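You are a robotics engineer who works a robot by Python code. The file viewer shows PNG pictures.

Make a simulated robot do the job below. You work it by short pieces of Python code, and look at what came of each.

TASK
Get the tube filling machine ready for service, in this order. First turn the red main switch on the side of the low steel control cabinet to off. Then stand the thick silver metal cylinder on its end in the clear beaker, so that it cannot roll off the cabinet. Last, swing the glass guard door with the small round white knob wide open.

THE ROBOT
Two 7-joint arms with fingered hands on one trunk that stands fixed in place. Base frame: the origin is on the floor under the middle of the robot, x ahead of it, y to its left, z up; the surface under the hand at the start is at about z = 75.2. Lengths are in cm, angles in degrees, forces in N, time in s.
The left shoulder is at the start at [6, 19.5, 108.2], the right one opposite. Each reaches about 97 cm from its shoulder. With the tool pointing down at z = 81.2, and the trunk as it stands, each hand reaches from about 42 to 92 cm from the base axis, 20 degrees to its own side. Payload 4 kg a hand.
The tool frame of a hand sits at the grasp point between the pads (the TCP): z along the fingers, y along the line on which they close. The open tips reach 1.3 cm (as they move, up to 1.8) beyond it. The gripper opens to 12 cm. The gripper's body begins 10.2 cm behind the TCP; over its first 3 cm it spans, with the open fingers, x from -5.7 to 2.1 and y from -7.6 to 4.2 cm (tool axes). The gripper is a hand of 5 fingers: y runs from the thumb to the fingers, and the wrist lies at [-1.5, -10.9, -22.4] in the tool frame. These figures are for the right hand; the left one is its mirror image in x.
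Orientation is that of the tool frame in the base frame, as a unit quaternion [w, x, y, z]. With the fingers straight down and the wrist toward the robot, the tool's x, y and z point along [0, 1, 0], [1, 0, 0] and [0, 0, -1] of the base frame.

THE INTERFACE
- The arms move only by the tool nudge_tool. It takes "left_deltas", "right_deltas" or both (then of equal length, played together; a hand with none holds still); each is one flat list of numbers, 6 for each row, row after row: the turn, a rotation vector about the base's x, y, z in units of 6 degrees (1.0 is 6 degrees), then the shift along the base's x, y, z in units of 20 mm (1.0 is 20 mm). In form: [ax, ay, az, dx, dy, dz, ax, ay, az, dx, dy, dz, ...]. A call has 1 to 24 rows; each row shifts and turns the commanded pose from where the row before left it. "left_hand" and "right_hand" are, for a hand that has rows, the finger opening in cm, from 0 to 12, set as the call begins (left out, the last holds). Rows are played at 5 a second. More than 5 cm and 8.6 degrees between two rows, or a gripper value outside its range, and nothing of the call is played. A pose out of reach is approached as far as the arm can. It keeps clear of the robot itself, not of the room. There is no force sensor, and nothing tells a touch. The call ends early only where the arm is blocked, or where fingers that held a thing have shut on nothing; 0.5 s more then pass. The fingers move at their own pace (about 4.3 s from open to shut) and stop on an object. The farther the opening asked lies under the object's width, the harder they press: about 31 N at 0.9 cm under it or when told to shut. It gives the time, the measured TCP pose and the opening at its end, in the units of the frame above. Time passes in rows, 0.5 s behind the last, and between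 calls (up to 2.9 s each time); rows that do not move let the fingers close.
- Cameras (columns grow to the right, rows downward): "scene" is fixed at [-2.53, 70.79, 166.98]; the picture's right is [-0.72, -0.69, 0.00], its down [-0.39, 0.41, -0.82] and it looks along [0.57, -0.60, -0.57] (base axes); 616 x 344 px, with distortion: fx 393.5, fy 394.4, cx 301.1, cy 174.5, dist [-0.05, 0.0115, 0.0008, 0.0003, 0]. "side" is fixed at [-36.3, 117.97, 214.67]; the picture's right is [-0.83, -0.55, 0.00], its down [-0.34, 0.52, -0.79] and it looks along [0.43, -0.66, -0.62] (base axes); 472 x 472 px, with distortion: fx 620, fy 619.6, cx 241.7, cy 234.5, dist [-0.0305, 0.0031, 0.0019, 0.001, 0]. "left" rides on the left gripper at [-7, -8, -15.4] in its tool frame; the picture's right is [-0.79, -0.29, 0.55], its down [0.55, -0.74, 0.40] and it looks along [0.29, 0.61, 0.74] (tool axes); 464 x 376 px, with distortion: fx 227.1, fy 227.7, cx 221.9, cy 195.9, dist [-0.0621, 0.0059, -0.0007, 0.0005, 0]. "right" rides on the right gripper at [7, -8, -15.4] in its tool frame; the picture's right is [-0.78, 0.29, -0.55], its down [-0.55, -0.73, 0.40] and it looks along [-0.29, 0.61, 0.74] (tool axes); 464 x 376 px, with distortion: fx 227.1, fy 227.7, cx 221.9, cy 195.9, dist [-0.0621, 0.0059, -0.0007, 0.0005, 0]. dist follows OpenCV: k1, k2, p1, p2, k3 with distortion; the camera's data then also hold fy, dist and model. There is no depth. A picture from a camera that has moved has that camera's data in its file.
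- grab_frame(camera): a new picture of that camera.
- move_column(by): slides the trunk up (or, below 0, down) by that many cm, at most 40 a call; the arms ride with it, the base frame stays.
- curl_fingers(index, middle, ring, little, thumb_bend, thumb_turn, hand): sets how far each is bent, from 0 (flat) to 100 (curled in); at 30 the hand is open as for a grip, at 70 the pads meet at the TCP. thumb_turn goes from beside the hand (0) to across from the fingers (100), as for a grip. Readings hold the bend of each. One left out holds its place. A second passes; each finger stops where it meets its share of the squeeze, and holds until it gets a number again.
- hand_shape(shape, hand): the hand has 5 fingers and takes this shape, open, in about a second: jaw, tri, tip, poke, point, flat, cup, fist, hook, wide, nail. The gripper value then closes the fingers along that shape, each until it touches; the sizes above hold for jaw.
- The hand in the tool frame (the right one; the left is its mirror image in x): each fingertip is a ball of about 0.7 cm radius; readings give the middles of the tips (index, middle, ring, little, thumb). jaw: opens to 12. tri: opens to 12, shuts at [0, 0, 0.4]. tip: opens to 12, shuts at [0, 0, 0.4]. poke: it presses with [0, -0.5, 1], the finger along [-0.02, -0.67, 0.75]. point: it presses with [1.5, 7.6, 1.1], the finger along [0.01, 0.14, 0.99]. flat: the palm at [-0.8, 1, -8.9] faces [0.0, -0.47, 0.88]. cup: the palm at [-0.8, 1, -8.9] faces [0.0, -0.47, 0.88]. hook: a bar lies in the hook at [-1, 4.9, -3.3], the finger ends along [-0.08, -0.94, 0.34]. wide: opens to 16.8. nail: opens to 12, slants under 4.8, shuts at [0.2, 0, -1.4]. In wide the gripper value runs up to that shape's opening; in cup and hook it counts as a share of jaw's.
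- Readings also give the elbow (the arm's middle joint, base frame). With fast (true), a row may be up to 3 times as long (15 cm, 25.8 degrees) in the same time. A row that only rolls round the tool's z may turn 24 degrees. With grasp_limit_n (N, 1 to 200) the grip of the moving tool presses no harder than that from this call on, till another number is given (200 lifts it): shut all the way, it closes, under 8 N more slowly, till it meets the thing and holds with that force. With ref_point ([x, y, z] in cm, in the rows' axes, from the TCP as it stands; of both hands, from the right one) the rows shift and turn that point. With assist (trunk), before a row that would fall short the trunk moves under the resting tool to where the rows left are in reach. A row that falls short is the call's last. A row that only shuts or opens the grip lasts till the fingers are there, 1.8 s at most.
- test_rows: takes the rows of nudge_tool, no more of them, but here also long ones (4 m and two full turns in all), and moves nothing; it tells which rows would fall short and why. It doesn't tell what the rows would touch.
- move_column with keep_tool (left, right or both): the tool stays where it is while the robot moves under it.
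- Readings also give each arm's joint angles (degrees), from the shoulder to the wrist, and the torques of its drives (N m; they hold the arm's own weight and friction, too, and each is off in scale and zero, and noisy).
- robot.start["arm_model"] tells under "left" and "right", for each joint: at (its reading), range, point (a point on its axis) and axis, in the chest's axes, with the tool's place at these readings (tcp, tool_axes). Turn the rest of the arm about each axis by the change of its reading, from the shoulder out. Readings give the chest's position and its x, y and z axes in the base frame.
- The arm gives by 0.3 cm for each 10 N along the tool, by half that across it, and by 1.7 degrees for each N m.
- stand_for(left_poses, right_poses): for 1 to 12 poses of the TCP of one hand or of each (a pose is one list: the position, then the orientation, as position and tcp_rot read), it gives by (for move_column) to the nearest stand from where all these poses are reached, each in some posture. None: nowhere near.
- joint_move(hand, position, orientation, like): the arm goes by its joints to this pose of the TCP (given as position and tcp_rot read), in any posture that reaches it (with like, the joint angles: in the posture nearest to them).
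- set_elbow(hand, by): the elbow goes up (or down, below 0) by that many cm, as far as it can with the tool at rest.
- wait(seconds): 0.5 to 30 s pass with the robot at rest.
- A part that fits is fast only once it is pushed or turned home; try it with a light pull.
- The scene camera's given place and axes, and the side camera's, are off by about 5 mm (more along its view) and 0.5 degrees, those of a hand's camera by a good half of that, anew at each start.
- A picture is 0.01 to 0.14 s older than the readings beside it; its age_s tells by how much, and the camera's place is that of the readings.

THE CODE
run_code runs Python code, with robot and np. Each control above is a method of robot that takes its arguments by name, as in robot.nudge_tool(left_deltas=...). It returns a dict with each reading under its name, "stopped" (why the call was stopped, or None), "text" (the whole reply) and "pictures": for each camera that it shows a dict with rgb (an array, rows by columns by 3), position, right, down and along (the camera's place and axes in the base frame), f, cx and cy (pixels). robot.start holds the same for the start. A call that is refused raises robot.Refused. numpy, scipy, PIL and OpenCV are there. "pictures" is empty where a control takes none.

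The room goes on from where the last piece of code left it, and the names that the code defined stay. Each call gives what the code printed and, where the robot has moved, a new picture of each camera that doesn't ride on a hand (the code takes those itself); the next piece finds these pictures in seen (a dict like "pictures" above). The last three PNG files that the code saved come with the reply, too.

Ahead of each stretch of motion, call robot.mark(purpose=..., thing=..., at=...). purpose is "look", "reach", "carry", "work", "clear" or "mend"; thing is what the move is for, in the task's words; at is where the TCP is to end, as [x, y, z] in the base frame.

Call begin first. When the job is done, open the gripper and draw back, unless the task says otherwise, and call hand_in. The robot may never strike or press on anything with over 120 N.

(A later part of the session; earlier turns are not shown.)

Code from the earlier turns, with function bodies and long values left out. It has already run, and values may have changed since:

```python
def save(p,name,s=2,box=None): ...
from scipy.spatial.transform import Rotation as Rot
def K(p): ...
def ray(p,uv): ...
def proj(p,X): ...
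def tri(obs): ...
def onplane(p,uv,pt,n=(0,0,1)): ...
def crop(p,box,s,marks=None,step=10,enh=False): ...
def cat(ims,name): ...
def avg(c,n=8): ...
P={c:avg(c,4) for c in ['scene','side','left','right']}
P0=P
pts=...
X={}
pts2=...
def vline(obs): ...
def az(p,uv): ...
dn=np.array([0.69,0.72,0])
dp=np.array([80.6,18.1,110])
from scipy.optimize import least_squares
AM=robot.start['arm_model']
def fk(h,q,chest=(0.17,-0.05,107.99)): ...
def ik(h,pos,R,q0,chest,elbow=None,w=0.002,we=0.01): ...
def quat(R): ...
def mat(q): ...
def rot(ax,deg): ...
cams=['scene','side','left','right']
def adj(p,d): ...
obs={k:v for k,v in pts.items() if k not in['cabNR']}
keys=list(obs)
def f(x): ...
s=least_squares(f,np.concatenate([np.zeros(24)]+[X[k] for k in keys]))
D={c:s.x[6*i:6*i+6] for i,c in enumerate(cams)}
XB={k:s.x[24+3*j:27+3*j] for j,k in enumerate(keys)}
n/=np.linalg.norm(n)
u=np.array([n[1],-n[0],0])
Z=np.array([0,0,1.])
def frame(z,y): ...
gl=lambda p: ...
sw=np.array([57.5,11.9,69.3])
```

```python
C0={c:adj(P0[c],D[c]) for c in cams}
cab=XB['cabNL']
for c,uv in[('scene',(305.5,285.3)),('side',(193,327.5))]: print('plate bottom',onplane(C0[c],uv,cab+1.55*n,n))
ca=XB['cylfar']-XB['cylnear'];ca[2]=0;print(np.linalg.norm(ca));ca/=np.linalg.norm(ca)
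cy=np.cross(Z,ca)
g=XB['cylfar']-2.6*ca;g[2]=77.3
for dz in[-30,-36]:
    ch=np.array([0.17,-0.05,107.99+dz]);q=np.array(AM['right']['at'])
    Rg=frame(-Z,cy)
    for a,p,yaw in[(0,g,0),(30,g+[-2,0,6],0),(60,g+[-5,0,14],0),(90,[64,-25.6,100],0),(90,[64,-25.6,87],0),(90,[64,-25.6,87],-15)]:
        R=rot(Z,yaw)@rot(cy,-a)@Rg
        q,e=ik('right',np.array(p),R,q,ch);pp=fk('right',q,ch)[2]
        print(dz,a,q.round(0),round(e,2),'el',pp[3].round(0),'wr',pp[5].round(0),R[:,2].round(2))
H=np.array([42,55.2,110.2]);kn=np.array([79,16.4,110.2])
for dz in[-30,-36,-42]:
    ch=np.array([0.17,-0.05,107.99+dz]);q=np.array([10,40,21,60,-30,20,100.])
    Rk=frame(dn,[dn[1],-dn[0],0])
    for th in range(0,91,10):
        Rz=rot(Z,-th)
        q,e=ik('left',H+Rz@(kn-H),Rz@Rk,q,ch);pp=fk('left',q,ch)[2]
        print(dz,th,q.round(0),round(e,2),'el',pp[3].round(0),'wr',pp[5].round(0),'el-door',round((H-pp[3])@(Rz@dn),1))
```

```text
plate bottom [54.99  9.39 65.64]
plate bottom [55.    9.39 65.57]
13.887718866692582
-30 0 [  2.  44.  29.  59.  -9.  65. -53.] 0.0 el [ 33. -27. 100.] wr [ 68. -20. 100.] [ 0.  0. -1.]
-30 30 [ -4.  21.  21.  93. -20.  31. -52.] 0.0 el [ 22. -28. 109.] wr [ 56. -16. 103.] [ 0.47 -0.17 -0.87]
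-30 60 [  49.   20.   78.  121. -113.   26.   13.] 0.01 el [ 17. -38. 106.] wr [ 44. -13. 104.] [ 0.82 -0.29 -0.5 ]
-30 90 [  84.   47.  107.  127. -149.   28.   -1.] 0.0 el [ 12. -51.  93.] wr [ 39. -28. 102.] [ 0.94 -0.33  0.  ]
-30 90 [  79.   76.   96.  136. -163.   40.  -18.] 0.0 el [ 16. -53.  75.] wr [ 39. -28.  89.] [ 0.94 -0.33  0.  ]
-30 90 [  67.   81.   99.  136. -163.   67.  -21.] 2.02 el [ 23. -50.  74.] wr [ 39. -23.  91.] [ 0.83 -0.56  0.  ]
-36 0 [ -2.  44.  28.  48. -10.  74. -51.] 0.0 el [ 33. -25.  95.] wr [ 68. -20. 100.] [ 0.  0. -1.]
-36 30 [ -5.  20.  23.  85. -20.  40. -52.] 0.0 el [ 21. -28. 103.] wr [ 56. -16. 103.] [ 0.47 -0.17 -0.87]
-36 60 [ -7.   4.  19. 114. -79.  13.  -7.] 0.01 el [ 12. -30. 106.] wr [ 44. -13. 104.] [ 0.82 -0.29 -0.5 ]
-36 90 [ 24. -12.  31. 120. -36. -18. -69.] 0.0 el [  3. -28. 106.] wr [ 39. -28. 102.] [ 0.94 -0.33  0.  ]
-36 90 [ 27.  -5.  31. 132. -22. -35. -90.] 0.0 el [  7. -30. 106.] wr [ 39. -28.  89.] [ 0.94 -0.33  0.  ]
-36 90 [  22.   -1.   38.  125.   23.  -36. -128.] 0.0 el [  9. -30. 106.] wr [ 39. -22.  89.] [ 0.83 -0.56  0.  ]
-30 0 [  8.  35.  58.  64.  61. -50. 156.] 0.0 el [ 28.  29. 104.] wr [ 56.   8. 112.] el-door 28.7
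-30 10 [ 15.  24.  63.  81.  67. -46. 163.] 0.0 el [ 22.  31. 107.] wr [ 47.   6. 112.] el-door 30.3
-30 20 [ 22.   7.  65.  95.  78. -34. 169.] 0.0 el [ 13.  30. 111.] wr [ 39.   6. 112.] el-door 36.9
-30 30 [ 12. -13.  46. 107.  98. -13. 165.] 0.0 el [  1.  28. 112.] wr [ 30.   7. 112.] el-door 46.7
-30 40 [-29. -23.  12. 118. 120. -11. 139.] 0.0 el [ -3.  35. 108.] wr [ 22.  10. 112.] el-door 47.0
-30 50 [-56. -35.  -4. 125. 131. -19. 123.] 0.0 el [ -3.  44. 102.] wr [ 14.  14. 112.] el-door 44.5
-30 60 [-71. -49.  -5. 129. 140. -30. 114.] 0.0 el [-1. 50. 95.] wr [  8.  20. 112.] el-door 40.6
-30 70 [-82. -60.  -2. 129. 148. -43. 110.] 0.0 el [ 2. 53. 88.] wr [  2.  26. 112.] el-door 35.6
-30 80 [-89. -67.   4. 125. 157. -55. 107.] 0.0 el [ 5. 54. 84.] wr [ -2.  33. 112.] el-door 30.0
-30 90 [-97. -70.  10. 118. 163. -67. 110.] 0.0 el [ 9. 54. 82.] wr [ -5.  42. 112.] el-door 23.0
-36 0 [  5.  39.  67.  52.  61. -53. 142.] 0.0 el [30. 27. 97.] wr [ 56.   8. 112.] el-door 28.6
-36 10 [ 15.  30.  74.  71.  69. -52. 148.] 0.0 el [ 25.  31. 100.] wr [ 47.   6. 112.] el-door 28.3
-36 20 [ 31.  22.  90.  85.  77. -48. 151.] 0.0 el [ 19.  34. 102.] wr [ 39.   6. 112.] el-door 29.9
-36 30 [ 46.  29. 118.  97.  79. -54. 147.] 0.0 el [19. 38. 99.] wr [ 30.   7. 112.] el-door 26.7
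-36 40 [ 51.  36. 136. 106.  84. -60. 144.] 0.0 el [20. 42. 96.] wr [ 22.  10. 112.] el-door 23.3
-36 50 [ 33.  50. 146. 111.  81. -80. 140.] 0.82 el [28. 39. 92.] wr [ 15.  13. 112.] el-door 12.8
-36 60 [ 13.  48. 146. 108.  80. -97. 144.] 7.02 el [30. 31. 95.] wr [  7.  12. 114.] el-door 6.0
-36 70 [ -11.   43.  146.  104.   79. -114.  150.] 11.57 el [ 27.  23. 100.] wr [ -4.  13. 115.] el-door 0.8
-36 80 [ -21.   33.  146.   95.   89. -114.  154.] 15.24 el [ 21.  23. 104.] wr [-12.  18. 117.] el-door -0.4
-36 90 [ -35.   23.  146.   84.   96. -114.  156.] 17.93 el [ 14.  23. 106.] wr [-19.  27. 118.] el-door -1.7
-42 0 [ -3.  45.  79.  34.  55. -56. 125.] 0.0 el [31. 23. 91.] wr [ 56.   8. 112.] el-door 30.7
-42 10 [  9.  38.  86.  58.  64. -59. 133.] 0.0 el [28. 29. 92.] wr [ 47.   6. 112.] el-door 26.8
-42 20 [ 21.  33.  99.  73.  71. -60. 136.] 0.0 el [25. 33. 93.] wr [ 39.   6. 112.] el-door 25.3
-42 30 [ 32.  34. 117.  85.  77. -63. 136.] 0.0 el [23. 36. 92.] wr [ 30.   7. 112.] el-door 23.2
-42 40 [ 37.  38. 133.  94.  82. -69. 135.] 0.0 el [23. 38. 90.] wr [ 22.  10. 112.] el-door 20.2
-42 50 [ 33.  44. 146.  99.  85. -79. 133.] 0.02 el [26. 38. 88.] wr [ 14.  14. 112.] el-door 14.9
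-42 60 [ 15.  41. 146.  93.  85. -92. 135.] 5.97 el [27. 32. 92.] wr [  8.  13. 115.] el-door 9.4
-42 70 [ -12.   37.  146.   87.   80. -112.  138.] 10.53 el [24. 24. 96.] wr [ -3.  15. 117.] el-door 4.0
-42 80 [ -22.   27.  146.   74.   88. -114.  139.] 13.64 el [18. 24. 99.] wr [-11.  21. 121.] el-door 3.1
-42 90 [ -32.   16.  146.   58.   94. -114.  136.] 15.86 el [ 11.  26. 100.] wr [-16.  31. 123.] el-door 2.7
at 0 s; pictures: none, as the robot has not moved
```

```python
from scipy.spatial.transform import Slerp
S=dict(robot.start)
def upd(r,show=True):
    S.update({k:v for k,v in r.items() if k!='pictures'})
    if show:print(r['text'])
    return r
def pose(h): return np.array(S[h+'_position'],float),mat(S[h+'_tcp_rot'])
def torows(poses):
    rows=[]
    for (p0,R0),(p1,R1) in zip(poses[:-1],poses[1:]):
        rows+=list(np.degrees(Rot.from_matrix(R1@R0.T).as_rotvec())/6)+list((np.array(p1)-p0)/2)
    return [float(v) for v in rows]
def sl(R0,R1,t): return Rot.from_rotvec(Rot.from_matrix(R1@R0.T).as_rotvec()*t).as_matrix()@R0
def ease(N,k=2):
    w=np.ones(N)
    for i in range(min(k,N//2)): w[i]=w[-1-i]=(i+1)/(k+1)
    return np.concatenate([[0],np.cumsum(w)/w.sum()])
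def line(a,b,N,k=2): return [(a[0]+(b[0]-a[0])*t,sl(a[1],b[1],t)) for t in ease(N,k)]
def rowmax(rows):
    r=np.array(rows).reshape(-1,6);return len(r),np.linalg.norm(r[:,:3],axis=1).max()*6,np.linalg.norm(r[:,3:],axis=1).max()*2
def sim(h,poses,every=1):
    q=np.array(S[h+'_joint angles']);ch=np.array(S['chest position'])
    for i,(p,R) in enumerate(poses):
        q,e=ik(h,p,R,q,ch);pp=fk(h,q,ch)[2]
        if i%every==0 or i==len(poses)-1:print(i,p.round(1),q.round(0),round(e,2),'el',pp[3].round(0),'wr',pp[5].round(0),'glass',round(gl(pp[3]),1),round(gl(pp[5]),1))
swc=cab+5.19*u;swc[2]=69.7
phi=np.radians(14)
Rsw=frame(-n*np.cos(phi)+u*np.sin(phi),Z)
gsw=swc+3.85*n-0.7*u
pre=gsw-5.5*Rsw[:,2]
robot.mark(purpose='reach',thing='red main switch',at=[float(v) for v in gsw])
upd(robot.move_column(by=-28))
path=line(pose('left'),(pre,Rsw),17)
rows=torows(path);print(rowmax(rows));sim('left',path,2)
print(robot.test_rows(left_deltas=rows))
```

```text
time: 3.9
left_position: [45.01, 19.14, 102.08]
left_tcp_rot: [0.0, 0.707, 0.707, -0.001]
left_gripper_width: 11.97
left_shape: jaw
left_bend: [30.0, 30.0, 30.0, 30.0, 30.0, 97.0]
left_fingertips: [[-0.58, 6.71, 0.52], [1.12, 6.75, 0.5], [2.79, 6.85, -0.06], [4.4, 6.93, -1.88], [0.15, -6.61, 0.22]]
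left_joint angles: [-9.3, -13.8, 21.5, 103.8, -30.9, 66.6, 31.3]
left_joint torques: [-1.58, -5.23, 4.36, -10.27, -1.4, -0.79, 0.01]
left_elbow: [1.0, 31.13, 113.42]
right_position: [57.82, -16.6, 102.81]
right_tcp_rot: [-0.001, 0.707, 0.707, 0.0]
right_gripper_width: 11.98
right_shape: jaw
right_bend: [30.0, 30.0, 30.0, 30.0, 30.0, 97.0]
right_fingertips: [[0.64, 6.68, 0.54], [-1.06, 6.69, 0.53], [-2.73, 6.81, -0.02], [-4.35, 6.86, -1.79], [-0.05, -6.72, 0.16]]
right_joint angles: [-34.4, 7.9, -5.9, 81.9, -34.2, 66.7, 29.0]
right_joint torques: [-4.88, -8.64, 3.12, -8.59, -1.24, -0.94, -0.05]
right_elbow: [13.25, -26.88, 113.96]
trunk travel left (down, up): [-22.4, 36.6]
chest position: [0.13, -0.03, 80.11]
chest axes: [[1.0, 0.0, -0.0011], [0.0, 1.0, -0.0001], [0.0011, 0.0001, 1.0]]
(17, np.float64(7.136223003216203), np.float64(2.2549022484377237))
0 [ 45.   19.1 102.1] [ -9. -14.  21. 104. -31.  67.  31.] 0.0 el [  1.  31. 113.] wr [ 34.  21. 124.] glass 45.9 30.3
2 [45.6 19.  99.9] [-10. -18.  18. 111. -28.  55.  28.] 0.0 el [ -1.  31. 113.] wr [ 33.  23. 121.] glass 47.2 29.8
4 [46.9 18.7 95.6] [-13. -23.   8. 124. -22.  33.  19.] 0.0 el [ -4.  33. 111.] wr [ 31.  26. 113.] glass 48.3 28.2
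6 [48.2 18.5 91.3] [-27. -26. -11. 134. -15.  13.   4.] 0.0 el [ -5.  37. 109.] wr [ 31.  30. 105.] glass 45.6 26.0
8 [49.5 18.2 87. ] [-55. -35. -43. 142. -20.  -2.  -9.] 0.0 el [ -2.  45. 103.] wr [31. 33. 96.] glass 37.7 23.2
10 [50.7 17.9 82.7] [-74. -56. -68. 145. -33.  -5. -22.] 0.0 el [ 2. 53. 90.] wr [34. 36. 86.] glass 29.3 20.0
12 [52.  17.6 78.3] [-82. -83. -77. 135. -13.  11. -65.] 0.0 el [ 5. 54. 73.] wr [37. 37. 77.] glass 26.4 16.4
14 [53.3 17.4 74. ] [ -89.  -83.  -94.  115.   29.   38. -118.] 0.0 el [ 9. 54. 72.] wr [41. 38. 67.] glass 23.6 12.7
16 [54.4 17.1 70.4] [ -99.  -83. -106.  101.   36.   60. -130.] 0.0 el [15. 53. 71.] wr [46. 38. 60.] glass 20.5 9.7
17 [54.6 17.1 69.7] [-101.  -83. -109.   98.   38.   64. -132.] 0.0 el [16. 52. 71.] wr [47. 38. 59.] glass 19.9 9.1
{'stopped': None, 'text': 'every row is in reach\nleft fingertips at the last pose, as now bent (base frame): [[54.1, 16.4, 76.2], [55.7, 17.1, 76.2], [57.0, 18.2, 76.3], [57.6, 20.5, 76.4], [54.6, 16.9, 62.8]]', 'every row is in reach': '', 'left fingertips at the last pose, as now bent (base frame)': [[54.1, 16.4, 76.2], [55.7, 17.1, 76.2], [57.0, 18.2, 76.3], [57.6, 20.5, 76.4], [54.6, 16.9, 62.8]], 'pictures': {}}
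at 4 s; pictures: scene, side
```

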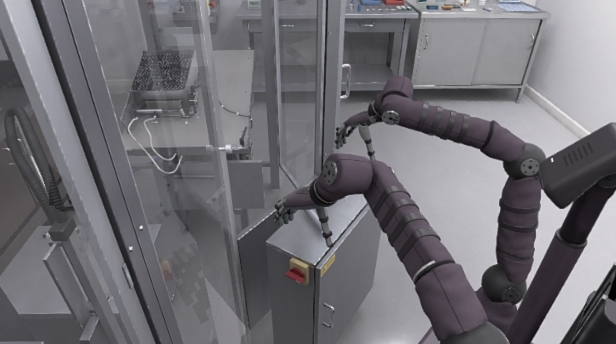

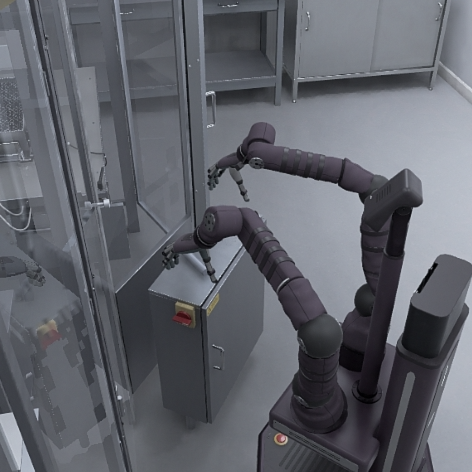

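```python
pre=gsw-3.5*u+2.5*n
WL=np.array([1.5,-10.9,-22.4])
p0,R0=pose('left')
w0=p0+R0@WL;w1=pre+Rsw@WL
path=[]
for t in ease(20):
    R=sl(R0,Rsw,t**1.25);w=w0+(w1-w0)*t+np.array([4,2,0])*4*t*(1-t)
    path.append((w-R@WL,R))
rows=torows(path);print(rowmax(rows));sim('left',path,2)
print(robot.test_rows(left_deltas=rows)['text'])
P1={c:avg(c,4) for c in cams}
save(P1['left'],'a.png',2.5);save(P1['right'],'b.png',2.5)
```

```text
(20, np.float64(7.273401710040805), np.float64(3.7619608763056127))
0 [ 45.   19.1 102.1] [ -9. -14.  21. 104. -31.  67.  31.] 0.0 el [  1.  31. 113.] wr [ 34.  21. 124.] glass 45.9 30.3
2 [47.2 19.5 98.9] [ -8. -14.  19. 109. -31.  58.  30.] 0.0 el [  1.  31. 113.] wr [ 36.  22. 121.] glass 45.7 28.4
4 [51.9 19.4 93.2] [ -6. -12.  14. 117. -30.  37.  26.] 0.0 el [  2.  31. 113.] wr [ 38.  24. 114.] glass 44.8 24.9
6 [56.1 18.6 88.4] [ -5.  -7.   8. 122. -26.  17.  19.] 0.0 el [  5.  31. 114.] wr [ 40.  26. 106.] glass 42.8 21.9
8 [59.4 17.4 84.4] [ -9.  -0.  -3. 114.  39.  11. -51.] 0.01 el [ 10.  31. 113.] wr [42. 28. 99.] glass 39.6 19.3
10 [61.6 16.1 81.1] [   3.    8.   -6.  112.   93.   31. -112.] 0.0 el [ 15.  32. 112.] wr [44. 30. 92.] glass 35.5 17.2
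12 [62.3 14.8 78.4] [  10.   17.   -7.  112.  105.   51. -131.] 0.0 el [ 20.  33. 110.] wr [45. 31. 84.] glass 31.1 15.4
14 [61.6 13.8 76. ] [  16.   27.   -6.  111.  107.   71. -141.] 0.0 el [ 25.  35. 106.] wr [45. 33. 77.] glass 26.5 14.1
16 [59.3 13.3 73.8] [  21.   38.   -5.  107.  104.   89. -148.] 0.0 el [ 29.  37. 101.] wr [45. 34. 70.] glass 22.3 13.1
18 [55.4 13.5 71.2] [  26.   48.   -3.  102.   97.  104. -155.] 0.0 el [32. 38. 95.] wr [45. 34. 62.] glass 19.0 12.6
20 [52.9 13.9 69.7] [  28.   54.   -2.   99.   92.  112. -159.] 0.0 el [33. 39. 92.] wr [45. 35. 59.] glass 17.8 12.5
every row is in reach
left fingertips at the last pose, as now bent (base frame): [[52.5, 13.2, 76.3], [54.0, 13.9, 76.3], [55.4, 15.1, 76.4], [56.0, 17.3, 76.5], [52.9, 13.7, 62.9]]
at 4 s; pictures: scene, side, a.png, b.png
```

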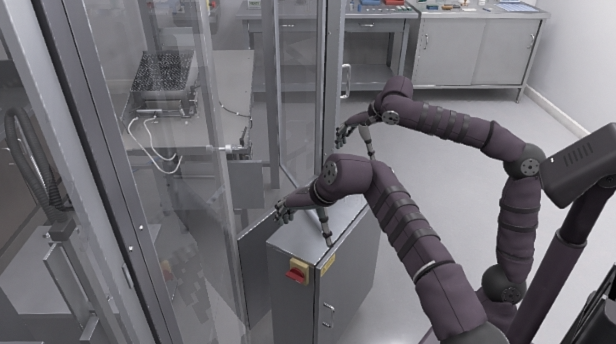

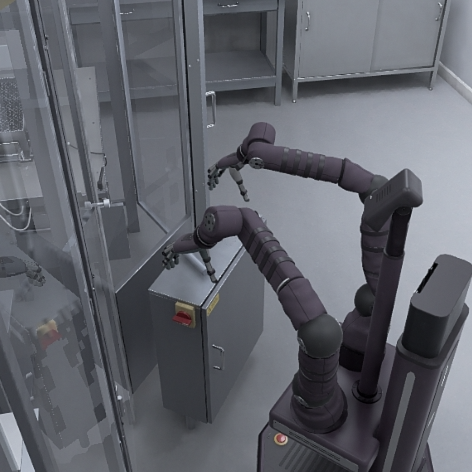

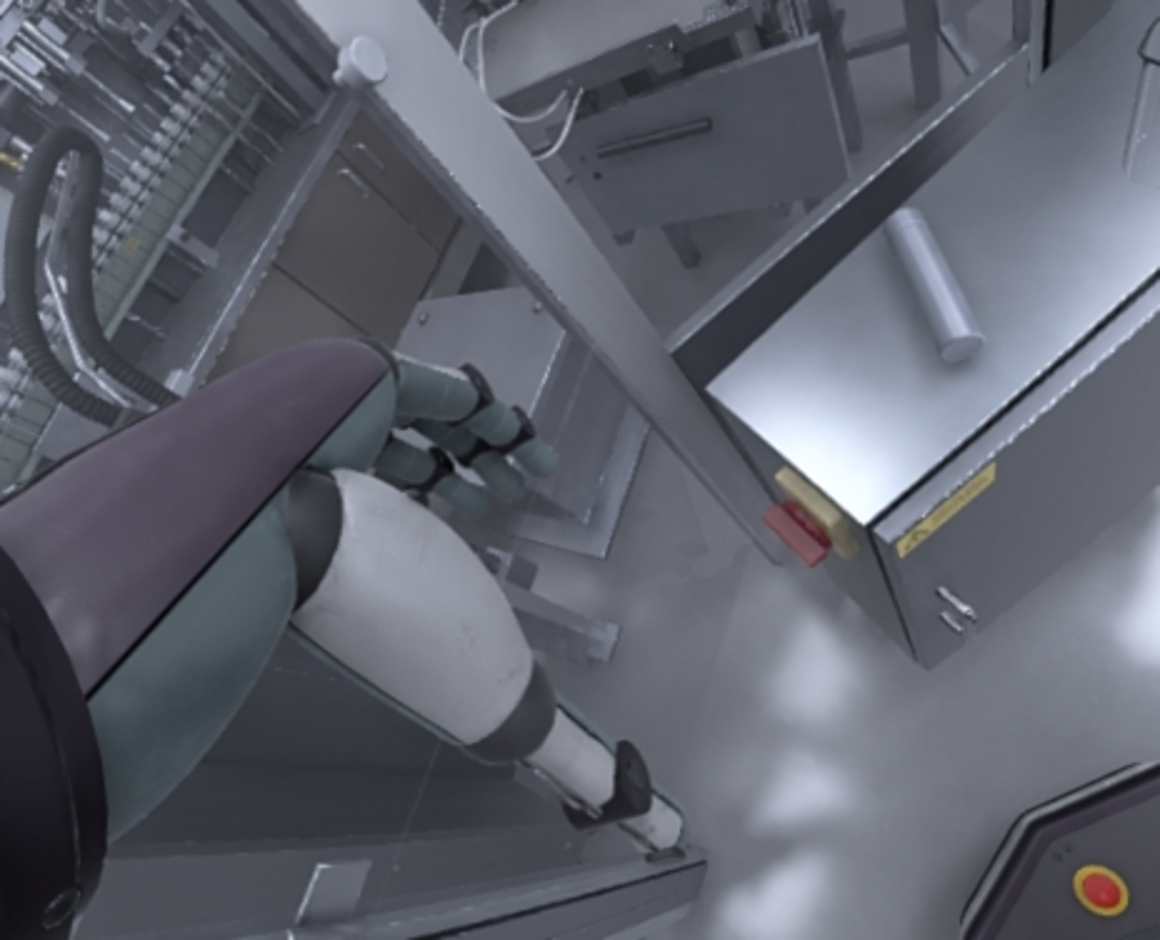

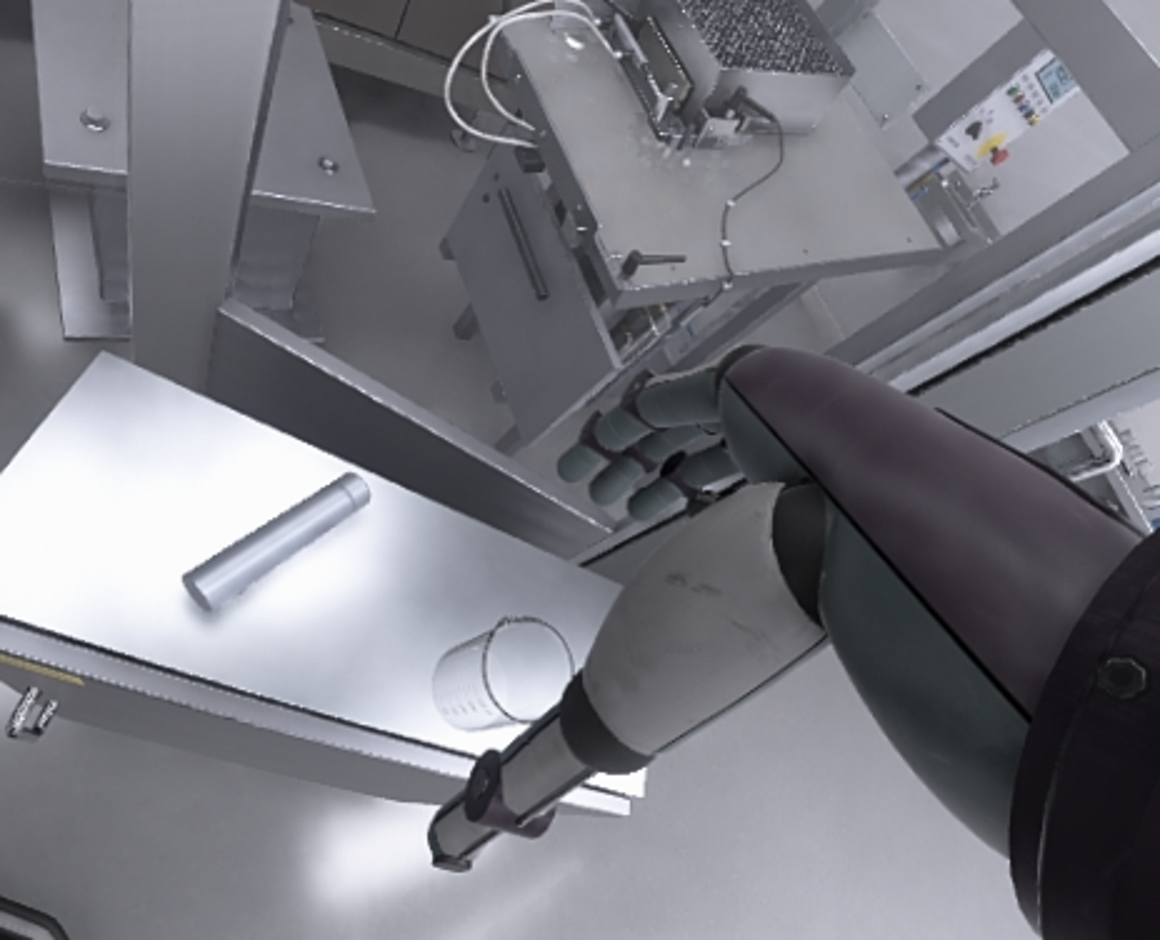

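```python
ch=np.array(S['chest position']);q0=np.array(S['left_joint angles'])
pre=gsw-4*u+3*n
for el in [(30,42,90),(24,48,85)]:
    q1,e=ik('left',pre,Rsw,np.array([45,60,20,105,-95,-95,0.]),ch,elbow=np.array(el),we=0.05)
    print(q1,e)
    for t in np.linspace(0,1,11):
        p,R,pp,_=fk('left',q0+(q1-q0)*t,ch)
        th=p+R@[0,-6.7,0.2];ix=p+R@[-.6,6.7,.5]
        print(round(t,1),p.round(1),'wr',pp[5].round(0),'el',pp[3].round(0),'glass',np.round([gl(p),gl(pp[5]),gl(pp[3])],1),'thumb n,z',round((th-cab)@n,1),round(th[2],1),'index',round((ix-cab)@n,1),round(ix[2],1))
```

```text
[  38.24   51.67    7.46  121.5  -101.11 -104.19   -0.09] 0.005550890452157586
0.0 [ 44.9  19.  102.2] wr [ 34.  21. 125.] el [  1.  31. 113.] glass [24.  30.5 45.9] thumb n,z 14.1 102.0 index 11.0 101.7
0.1 [53.7 20.  99.1] wr [ 40.  21. 120.] el [  5.  30. 114.] glass [17.3 25.7 43.5] thumb n,z 13.9 98.0 index 9.8 99.5
0.2 [61.  20.6 95.3] wr [ 45.  23. 114.] el [  9.  30. 114.] glass [11.7 21.1 40.6] thumb n,z 14.0 93.4 index 8.4 96.4
0.3 [66.6 20.6 90.7] wr [ 49.  25. 108.] el [ 13.  31. 113.] glass [ 7.9 17.  37.4] thumb n,z 13.8 88.2 index 6.6 92.5
0.4 [70.2 19.8 85.7] wr [ 52.  27. 101.] el [ 17.  32. 111.] glass [ 6.  13.4 34.1] thumb n,z 13.1 82.6 index 4.3 88.0
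0.5 [71.6 18.2 80.4] wr [54. 29. 94.] el [ 21.  33. 109.] glass [ 6.1 10.6 30.7] thumb n,z 11.8 76.8 index 2.0 83.3
0.6 [70.7 16.2 75.6] wr [54. 31. 86.] el [ 24.  35. 107.] glass [ 8.2  8.8 27.3] thumb n,z 10.1 71.3 index 0.1 79.2
0.7 [67.8 14.2 71.8] wr [53. 33. 79.] el [ 26.  37. 104.] glass [11.7  8.  24.2] thumb n,z 8.2 66.7 index -1.0 76.2
0.8 [63.3 12.8 69.5] wr [51. 35. 72.] el [ 28.  39. 100.] glass [15.8  8.4 21.4] thumb n,z 6.7 63.7 index -0.6 74.9
0.9 [58.  12.6 69. ] wr [48. 35. 65.] el [29. 41. 96.] glass [19.6  9.9 19. ] thumb n,z 6.0 62.5 index 1.6 75.2
1.0 [52.4 14.3 69.7] wr [44. 35. 59.] el [30. 43. 92.] glass [22.3 12.6 17.2] thumb n,z 6.7 63.0 index 6.2 76.4
[  58.63   58.23   29.43  121.02 -110.81  -86.89    4.46] 0.003622769272414442
0.0 [ 44.9  19.  102.2] wr [ 34.  21. 125.] el [  1.  31. 113.] glass [24.  30.5 45.9] thumb n,z 14.1 102.0 index 11.0 101.7
0.1 [53.5 20.2 98.5] wr [ 40.  21. 120.] el [  5.  30. 114.] glass [17.2 25.8 43.3] thumb n,z 14.2 97.6 index 10.2 98.7
0.2 [60.7 21.1 93.8] wr [ 46.  22. 114.] el [ 10.  30. 114.] glass [11.6 21.1 40. ] thumb n,z 14.5 92.3 index 9.1 94.6
0.3 [66.2 21.4 88.3] wr [ 50.  24. 107.] el [ 14.  31. 112.] glass [ 7.6 16.7 36.3] thumb n,z 14.7 86.4 index 7.5 89.4
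0.4 [69.6 20.8 82.2] wr [ 53.  27. 100.] el [ 18.  33. 111.] glass [ 5.6 12.9 32.4] thumb n,z 14.3 79.8 index 5.5 83.8
0.5 [70.9 19.4 76.2] wr [54. 29. 92.] el [ 22.  35. 108.] glass [ 5.8 10.  28.4] thumb n,z 13.2 73.3 index 3.2 78.4
0.6 [69.9 17.3 71.2] wr [54. 32. 84.] el [ 24.  38. 104.] glass [ 8.   8.2 24.7] thumb n,z 11.5 67.5 index 1.2 74.2
0.7 [67.1 15.1 67.8] wr [53. 34. 77.] el [ 26.  41. 100.] glass [11.5  7.6 21.5] thumb n,z 9.4 63.1 index -0.2 71.9
0.8 [62.9 13.4 66.6] wr [51. 35. 70.] el [26. 44. 96.] glass [15.7  8.3 19. ] thumb n,z 7.5 60.9 index -0.2 71.8
0.9 [57.9 12.9 67.4] wr [48. 36. 64.] el [26. 47. 91.] glass [19.5 10.  17.3] thumb n,z 6.3 61.0 index 1.8 73.6
1.0 [52.4 14.3 69.7] wr [44. 35. 59.] el [24. 49. 86.] glass [22.3 12.6 16.6] thumb n,z 6.7 63.0 index 6.2 76.4
at 4 s; pictures: none, as the robot has not moved
```

```python
def w5(pp,ax):
    a=ax[4];return pp[4]+a*((pp[5]-pp[4])@a)
def boxd(p):
    d=p-cab;a,b=d@u,d@n
    e=np.array([max(-2.5-a,a-19.2),max(b,-50-b),p[2]-75.2])
    e2=np.array([max(2-a,a-8.3),max(b-4.3,-b),max(65.5-p[2],p[2]-74)])
    sd=lambda e:np.linalg.norm(np.maximum(e,0))+min(e.max(),0)
    return min(sd(e),sd(e2))
def sim(h,poses,every=1,q=None,ch=None,**kw):
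    q=np.array(S[h+'_joint angles']) if q is None else q;ch=np.array(S['chest position']) if ch is None else ch
    for i,(p,R) in enumerate(poses):
        q,e=ik(h,p,R,q,ch,**kw);_,_,pp,ax=fk(h,q,ch)
        if i%every==0 or i==len(poses)-1:print(i,p.round(1),q.round(0),round(e,2),'el',pp[3].round(0),'wr',pp[5].round(0),'glass',np.round([gl(pp[3]),gl(pp[5]),gl(w5(pp,ax)),gl(p+R@[4.4,7,-2])]),'box',np.round([boxd(p+R@[0,-6.7,0]),boxd(p),boxd(p+R@[-.6,6.7,.5])],1))
    return q
q1,e=ik('left',pre,Rsw,np.array([45,60,20,105,-95,-95,0.]),ch,elbow=np.array((28,45,88)),we=0.05)
def bez(c,t): return q0*(1-t)**3+3*t*(1-t)**2*c[:7]+3*t*t*(1-t)*c[7:]+q1*t**3
ts=np.linspace(0,1,17)
def cost(c):
    r=[];prev=None
    for t in ts:
        q=bez(c,t);p,R,pp,ax=fk('left',q,ch)
        for pt,m in[(p+R@[4.4,7,-2],13),(pp[5],12.5),(w5(pp,ax),12.5)]: r.append(3*max(0,m-gl(pt)))
        for pt in[p+R@[0,-6.7,0],p,p+R@[-.6,6.7,.5]]: r.append(3*max(0,3+5*min(1,(1-t)*2)-boxd(pt)))
        r.append(max(0,q[3]-132))
        r.append(0.15*np.exp(-(q[5]/20)**2)*max(0,abs(q[4])-30))
        if prev is not None:
            r+=list(0.3*(q-prev[0]))+list(0.8*(p-prev[1]))+list(0.3*np.degrees(Rot.from_matrix(R@prev[2].T).as_rotvec()))
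        prev=(q,p,R)
    return np.array(r)
c=least_squares(cost,np.concatenate([q0+(q1-q0)/3,q0+(q1-q0)*2/3])).x
tt=ease(24)
path=[fk('left',bez(c,t),ch)[:2] for t in tt];path[0]=pose('left');path[-1]=(pre,Rsw)
for t in tt[::3]:print(bez(c,t).round(0))
rows=torows(path);print(rowmax(rows));sim('left',path,2)
print(robot.test_rows(left_deltas=rows)['text'])
```

```text
[ -9. -14.  22. 104. -31.  67.  31.]
[ -6. -14.  24. 110. -33.  52.  30.]
[  0. -13.  26. 118. -38.  26.  27.]
[  9.  -8.  25. 125. -45.  -1.  22.]
[ 19.  -2.  23. 131. -54. -29.  17.]
[ 28.   9.  21. 134. -65. -55.  12.]
[ 37.  22.  18. 133. -78. -76.   7.]
[ 44.  40.  17. 128. -93. -91.   3.]
[  47.   54.   17.  121. -105.  -97.    1.]
(24, np.float64(5.473109892275579), np.float64(2.711171239704109))
0 [ 45.   19.1 102.1] [ -9. -14.  21. 104. -31.  67.  31.] 0.0 el [  1.  31. 113.] wr [ 34.  21. 124.] glass [46. 30. 36. 16.] box [32.  30.  28.4]
2 [ 46.5  17.4 101.7] [-10. -14.  22. 107. -32.  60.  31.] 0.0 el [  1.  31. 113.] wr [ 34.  20. 123.] glass [46. 31. 37. 16.] box [30.1 28.7 27.9]
4 [ 50.2  15.  100.3] [ -9. -13.  21. 113. -36.  44.  30.] 0.0 el [  1.  31. 113.] wr [ 35.  19. 120.] glass [46. 31. 37. 16.] box [26.1 26.3 26.6]
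6 [54.1 13.5 98.4] [ -7. -12.  19. 119. -42.  27.  29.] 0.0 el [  2.  31. 113.] wr [ 37.  19. 115.] glass [45. 29. 35. 15.] box [22.4 23.9 25.2]
8 [57.4 12.9 95.9] [ -1. -10.  19. 124. -49.   8.  30.] 0.0 el [  3.  30. 114.] wr [ 39.  21. 110.] glass [45. 27. 32. 14.] box [19.1 21.2 23.5]
10 [59.9 12.9 93. ] [ 11.  -6.  24. 127. -47. -11.  20.] 0.0 el [  6.  30. 114.] wr [ 41.  24. 105.] glass [43. 24. 29. 13.] box [15.5 18.3 21.4]
12 [61.1 13.3 89.9] [ 15.  -2.  20. 131. -54. -29.  17.] 0.0 el [  9.  31. 114.] wr [42. 27. 99.] glass [40. 20. 26. 13.] box [11.9 15.3 18.9]
14 [61.1 13.9 86.7] [ 19.   5.  16. 133. -61. -47.  14.] 0.0 el [ 12.  32. 112.] wr [43. 30. 92.] glass [37. 17. 23. 13.] box [ 8.6 12.5 16.3]
16 [60.1 14.7 83.6] [ 25.  12.  13. 134. -68. -64.  11.] 0.0 el [ 16.  35. 110.] wr [44. 33. 86.] glass [32. 15. 21. 13.] box [ 6.   9.7 14. ]
18 [58.3 15.5 80.4] [ 30.  22.  11. 133. -77. -79.   7.] 0.0 el [ 21.  37. 107.] wr [44. 36. 79.] glass [28. 13. 19. 14.] box [ 5.   6.9 11.8]
20 [56.2 15.9 76.8] [ 35.  32.   9. 130. -86. -91.   4.] 0.0 el [ 24.  40. 102.] wr [44. 37. 71.] glass [23. 12. 18. 14.] box [4.8 4.4 9.3]
22 [53.7 15.3 72.3] [  38.   45.    8.  125.  -96. -101.    2.] 0.0 el [28. 42. 96.] wr [44. 36. 63.] glass [19. 12. 18. 16.] box [3.7 3.3 5.4]
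24 [52.4 14.3 69.7] [  38.   52.    7.  122. -101. -104.   -0.] 0.0 el [30. 43. 92.] wr [44. 35. 59.] glass [17. 13. 19. 17.] box [3.9 3.  3.7]
every row is in reach
left fingertips at the last pose, as now bent (base frame): [[51.9, 13.6, 76.3], [53.5, 14.3, 76.3], [54.8, 15.5, 76.4], [55.4, 17.7, 76.5], [52.4, 14.1, 62.9]]
at 4 s; pictures: scene, side
```

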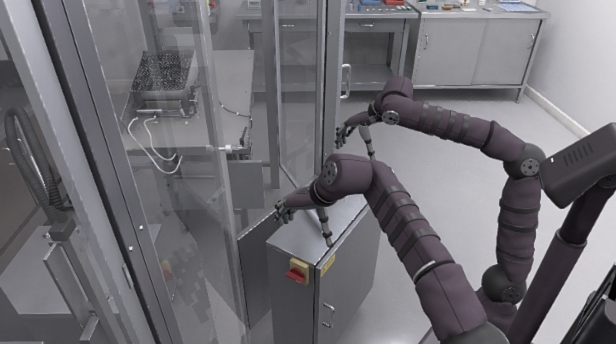

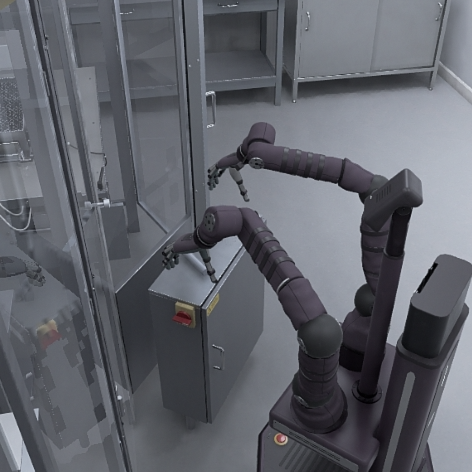

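```python
robot.mark(purpose='reach',thing='red main switch',at=[float(v) for v in gsw])
def brief(h):
    print('t',S['time'],'stopped',S['stopped'],'pos',S[h+'_position'],'rot',S[h+'_tcp_rot'],'w',S[h+'_gripper_width'],'q',S[h+'_joint angles'],'el',S[h+'_elbow'],'chest',S['chest position']);print('  tips',S[h+'_fingertips'],'bend',S[h+'_bend'],'tq',S[h+'_joint torques'])
upd(robot.nudge_tool(left_deltas=rows[:14*6],left_hand=4.0),False);brief('left')
P2={'left':robot.grab_frame(camera='left')['pictures']['left']}
if S['stopped'] is None and S['left_joint angles'][5]<-20 and S['left_joint angles'][4]<0:
    upd(robot.nudge_tool(left_deltas=rows[14*6:]),False);brief('left')
P3={c:avg(c,3) for c in ['left','scene','side']}
save(P2['left'],'a.png',2.5);save(P3['left'],'b.png',2.5)
```

```text
t 8.0 stopped None pos [60.76, 13.79, 86.36] rot [0.37, 0.827, 0.352, 0.235] w 3.94 q [30.8, 4.9, 27.5, 133.6, -60.2, -46.7, 12.3] el [12.6, 33.11, 112.31] chest [0.01, -0.03, 80.24]
  tips [[-0.58, 2.75, 0.52], [1.06, 2.69, 0.48], [2.75, 2.77, 0.05], [4.21, 3.05, -1.57], [0.01, -2.77, 0.35]] bend [57.0, 57.0, 57.0, 56.0, 58.0, 100.0] tq [-3.52, -13.41, 5.12, -8.6, -0.33, -1.22, 0.0]
t 10.5 stopped None pos [52.17, 14.34, 69.44] rot [0.692, 0.69, 0.151, 0.15] w 3.94 q [46.6, 53.4, 16.1, 121.8, -104.9, -97.8, 0.7] el [27.66, 45.67, 89.77] chest [0.16, 0.09, 80.1]
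  tips [[-0.58, 2.75, 0.52], [1.06, 2.69, 0.48], [2.75, 2.77, 0.05], [4.21, 3.05, -1.57], [0.01, -2.77, 0.35]] bend [57.0, 57.0, 57.0, 56.0, 58.0, 100.0] tq [-5.65, -18.69, 7.07, -1.16, -0.57, -1.03, -0.04]
at 11 s; pictures: scene, side, a.png, b.png
```

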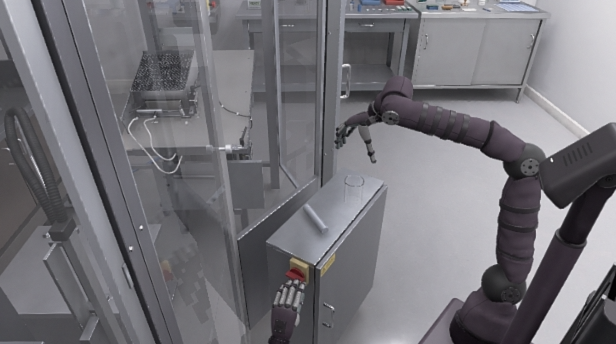

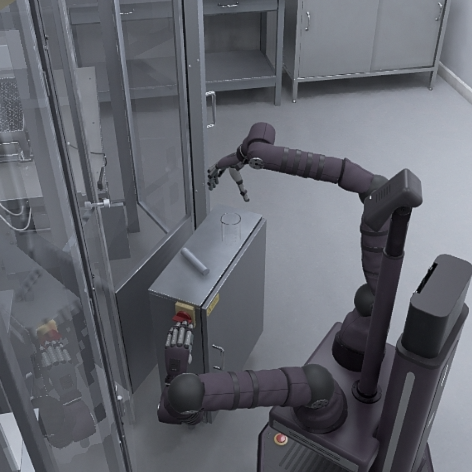

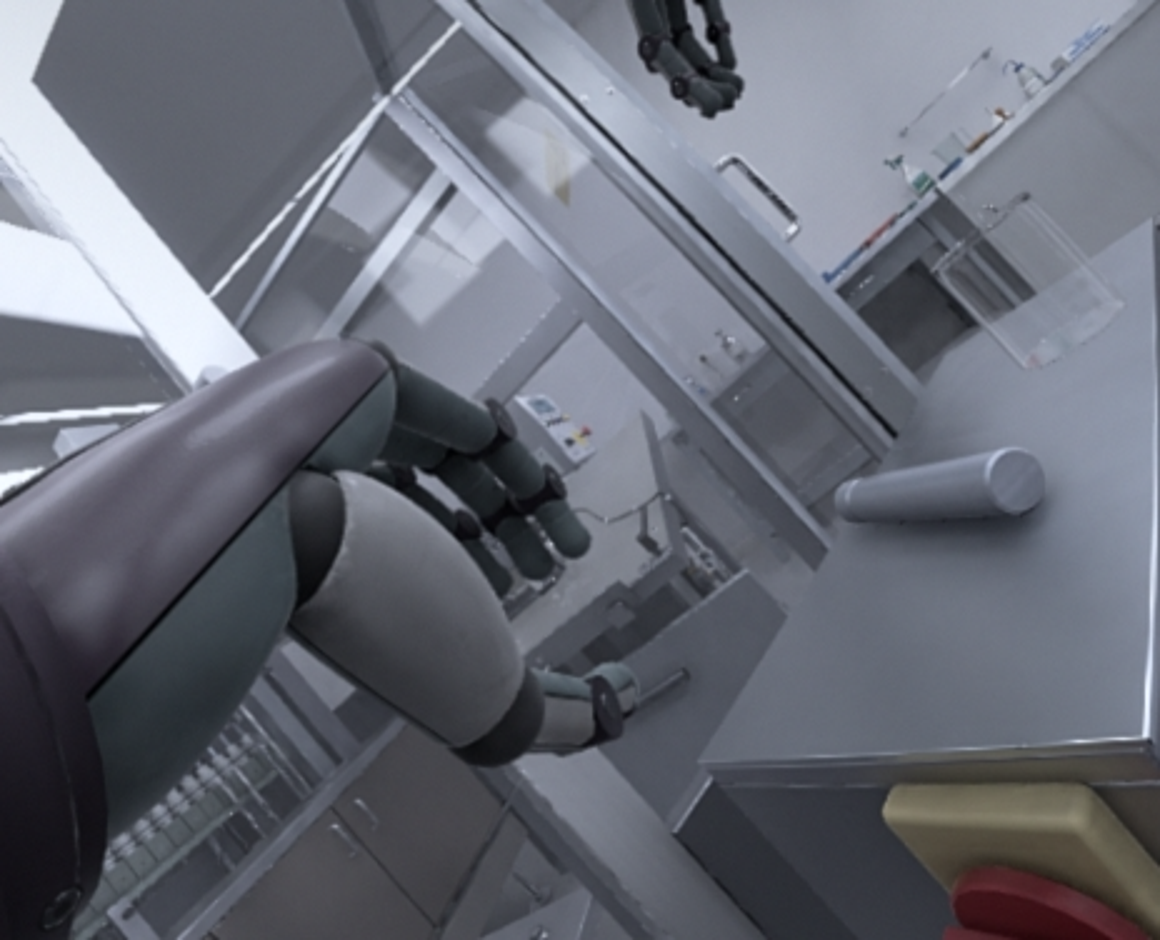

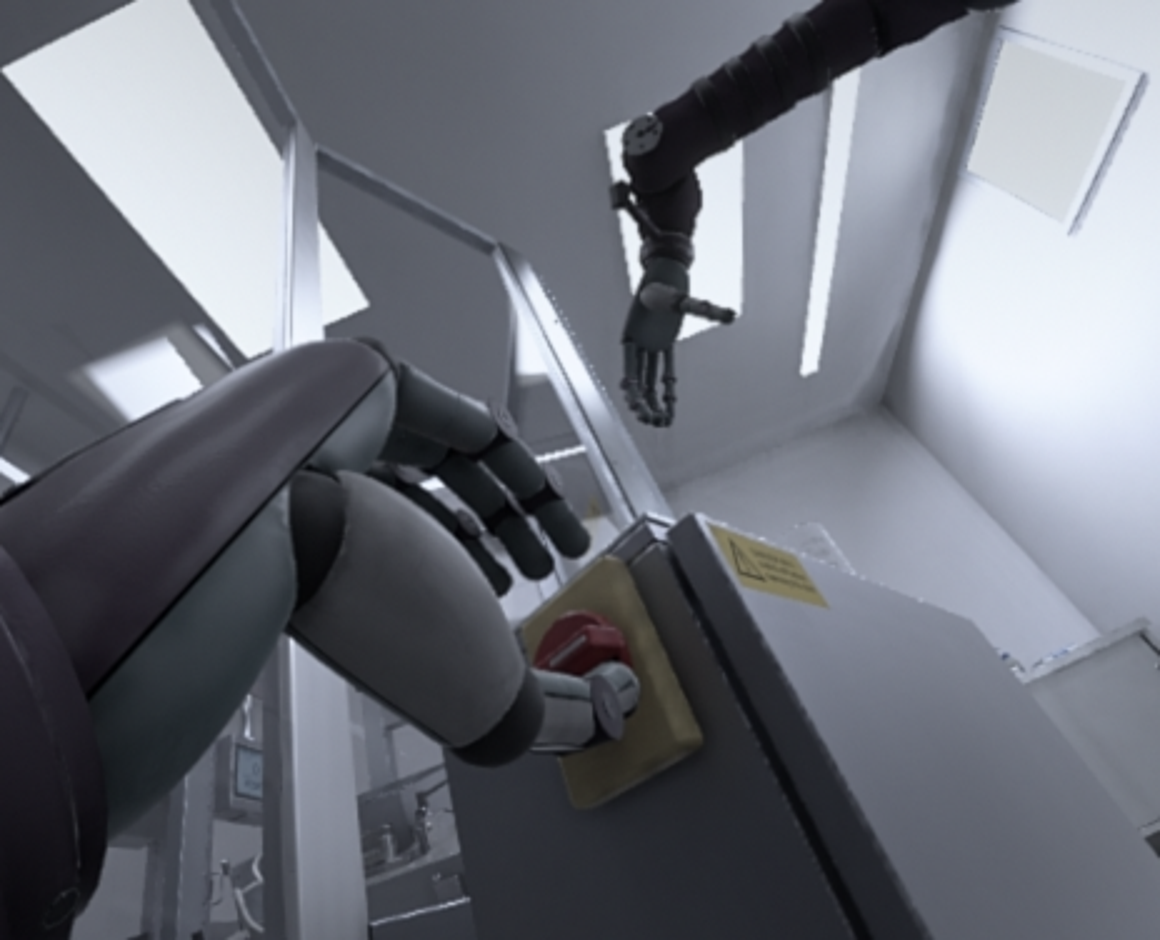

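```python
def L(p,c='left'): return adj(p,DH(p,c))
def DH(p,c):
    # the mount's error rides with the camera
    A=np.array([p['right'],p['down'],p['along']]).T@np.array([P0[c]['right'],P0[c]['down'],P0[c]['along']])
    return np.concatenate([A@D[c][:3],A@D[c][3:]])
def seg(a,b,k=12): return [a+(b-a)*t for t in np.linspace(0,1,k)]
def boxpts(c,ua,ub,na,nb,za,zb):
    V=lambda a,b,z:c+a*u+b*n+z*Z;o=[]
    for b in(na,nb):
        o+=seg(V(ua,b,za),V(ub,b,za))+seg(V(ua,b,zb),V(ub,b,zb))+seg(V(ua,b,za),V(ua,b,zb))+seg(V(ub,b,za),V(ub,b,zb))
    return o
M=boxpts(swc,-3.1,3.1,0,1.55,-4.15,4.15)+boxpts(swc,-3,3,2.15,4.27,-.5,.5)
cat([crop(P3['left'],(195,200,295,330),8,proj(L(P3['left']),M),enh=True),crop(P2['left'],(340,280,464,376),8,proj(L(P2['left']),M),enh=True)],'a.png')
cat([crop(P1['left'],(295,175,360,235),12,proj(L(P1['left']),M),enh=True),crop(P3['scene'],(265,250,325,315),12,proj(adj(P3['scene'],D['scene']),M+[pose('left')[0]+pose('left')[1]@t for t in np.array(S['left_fingertips'])]),enh=True)],'b.png')
```

```text
at 11 s; pictures: a.png, b.png
```

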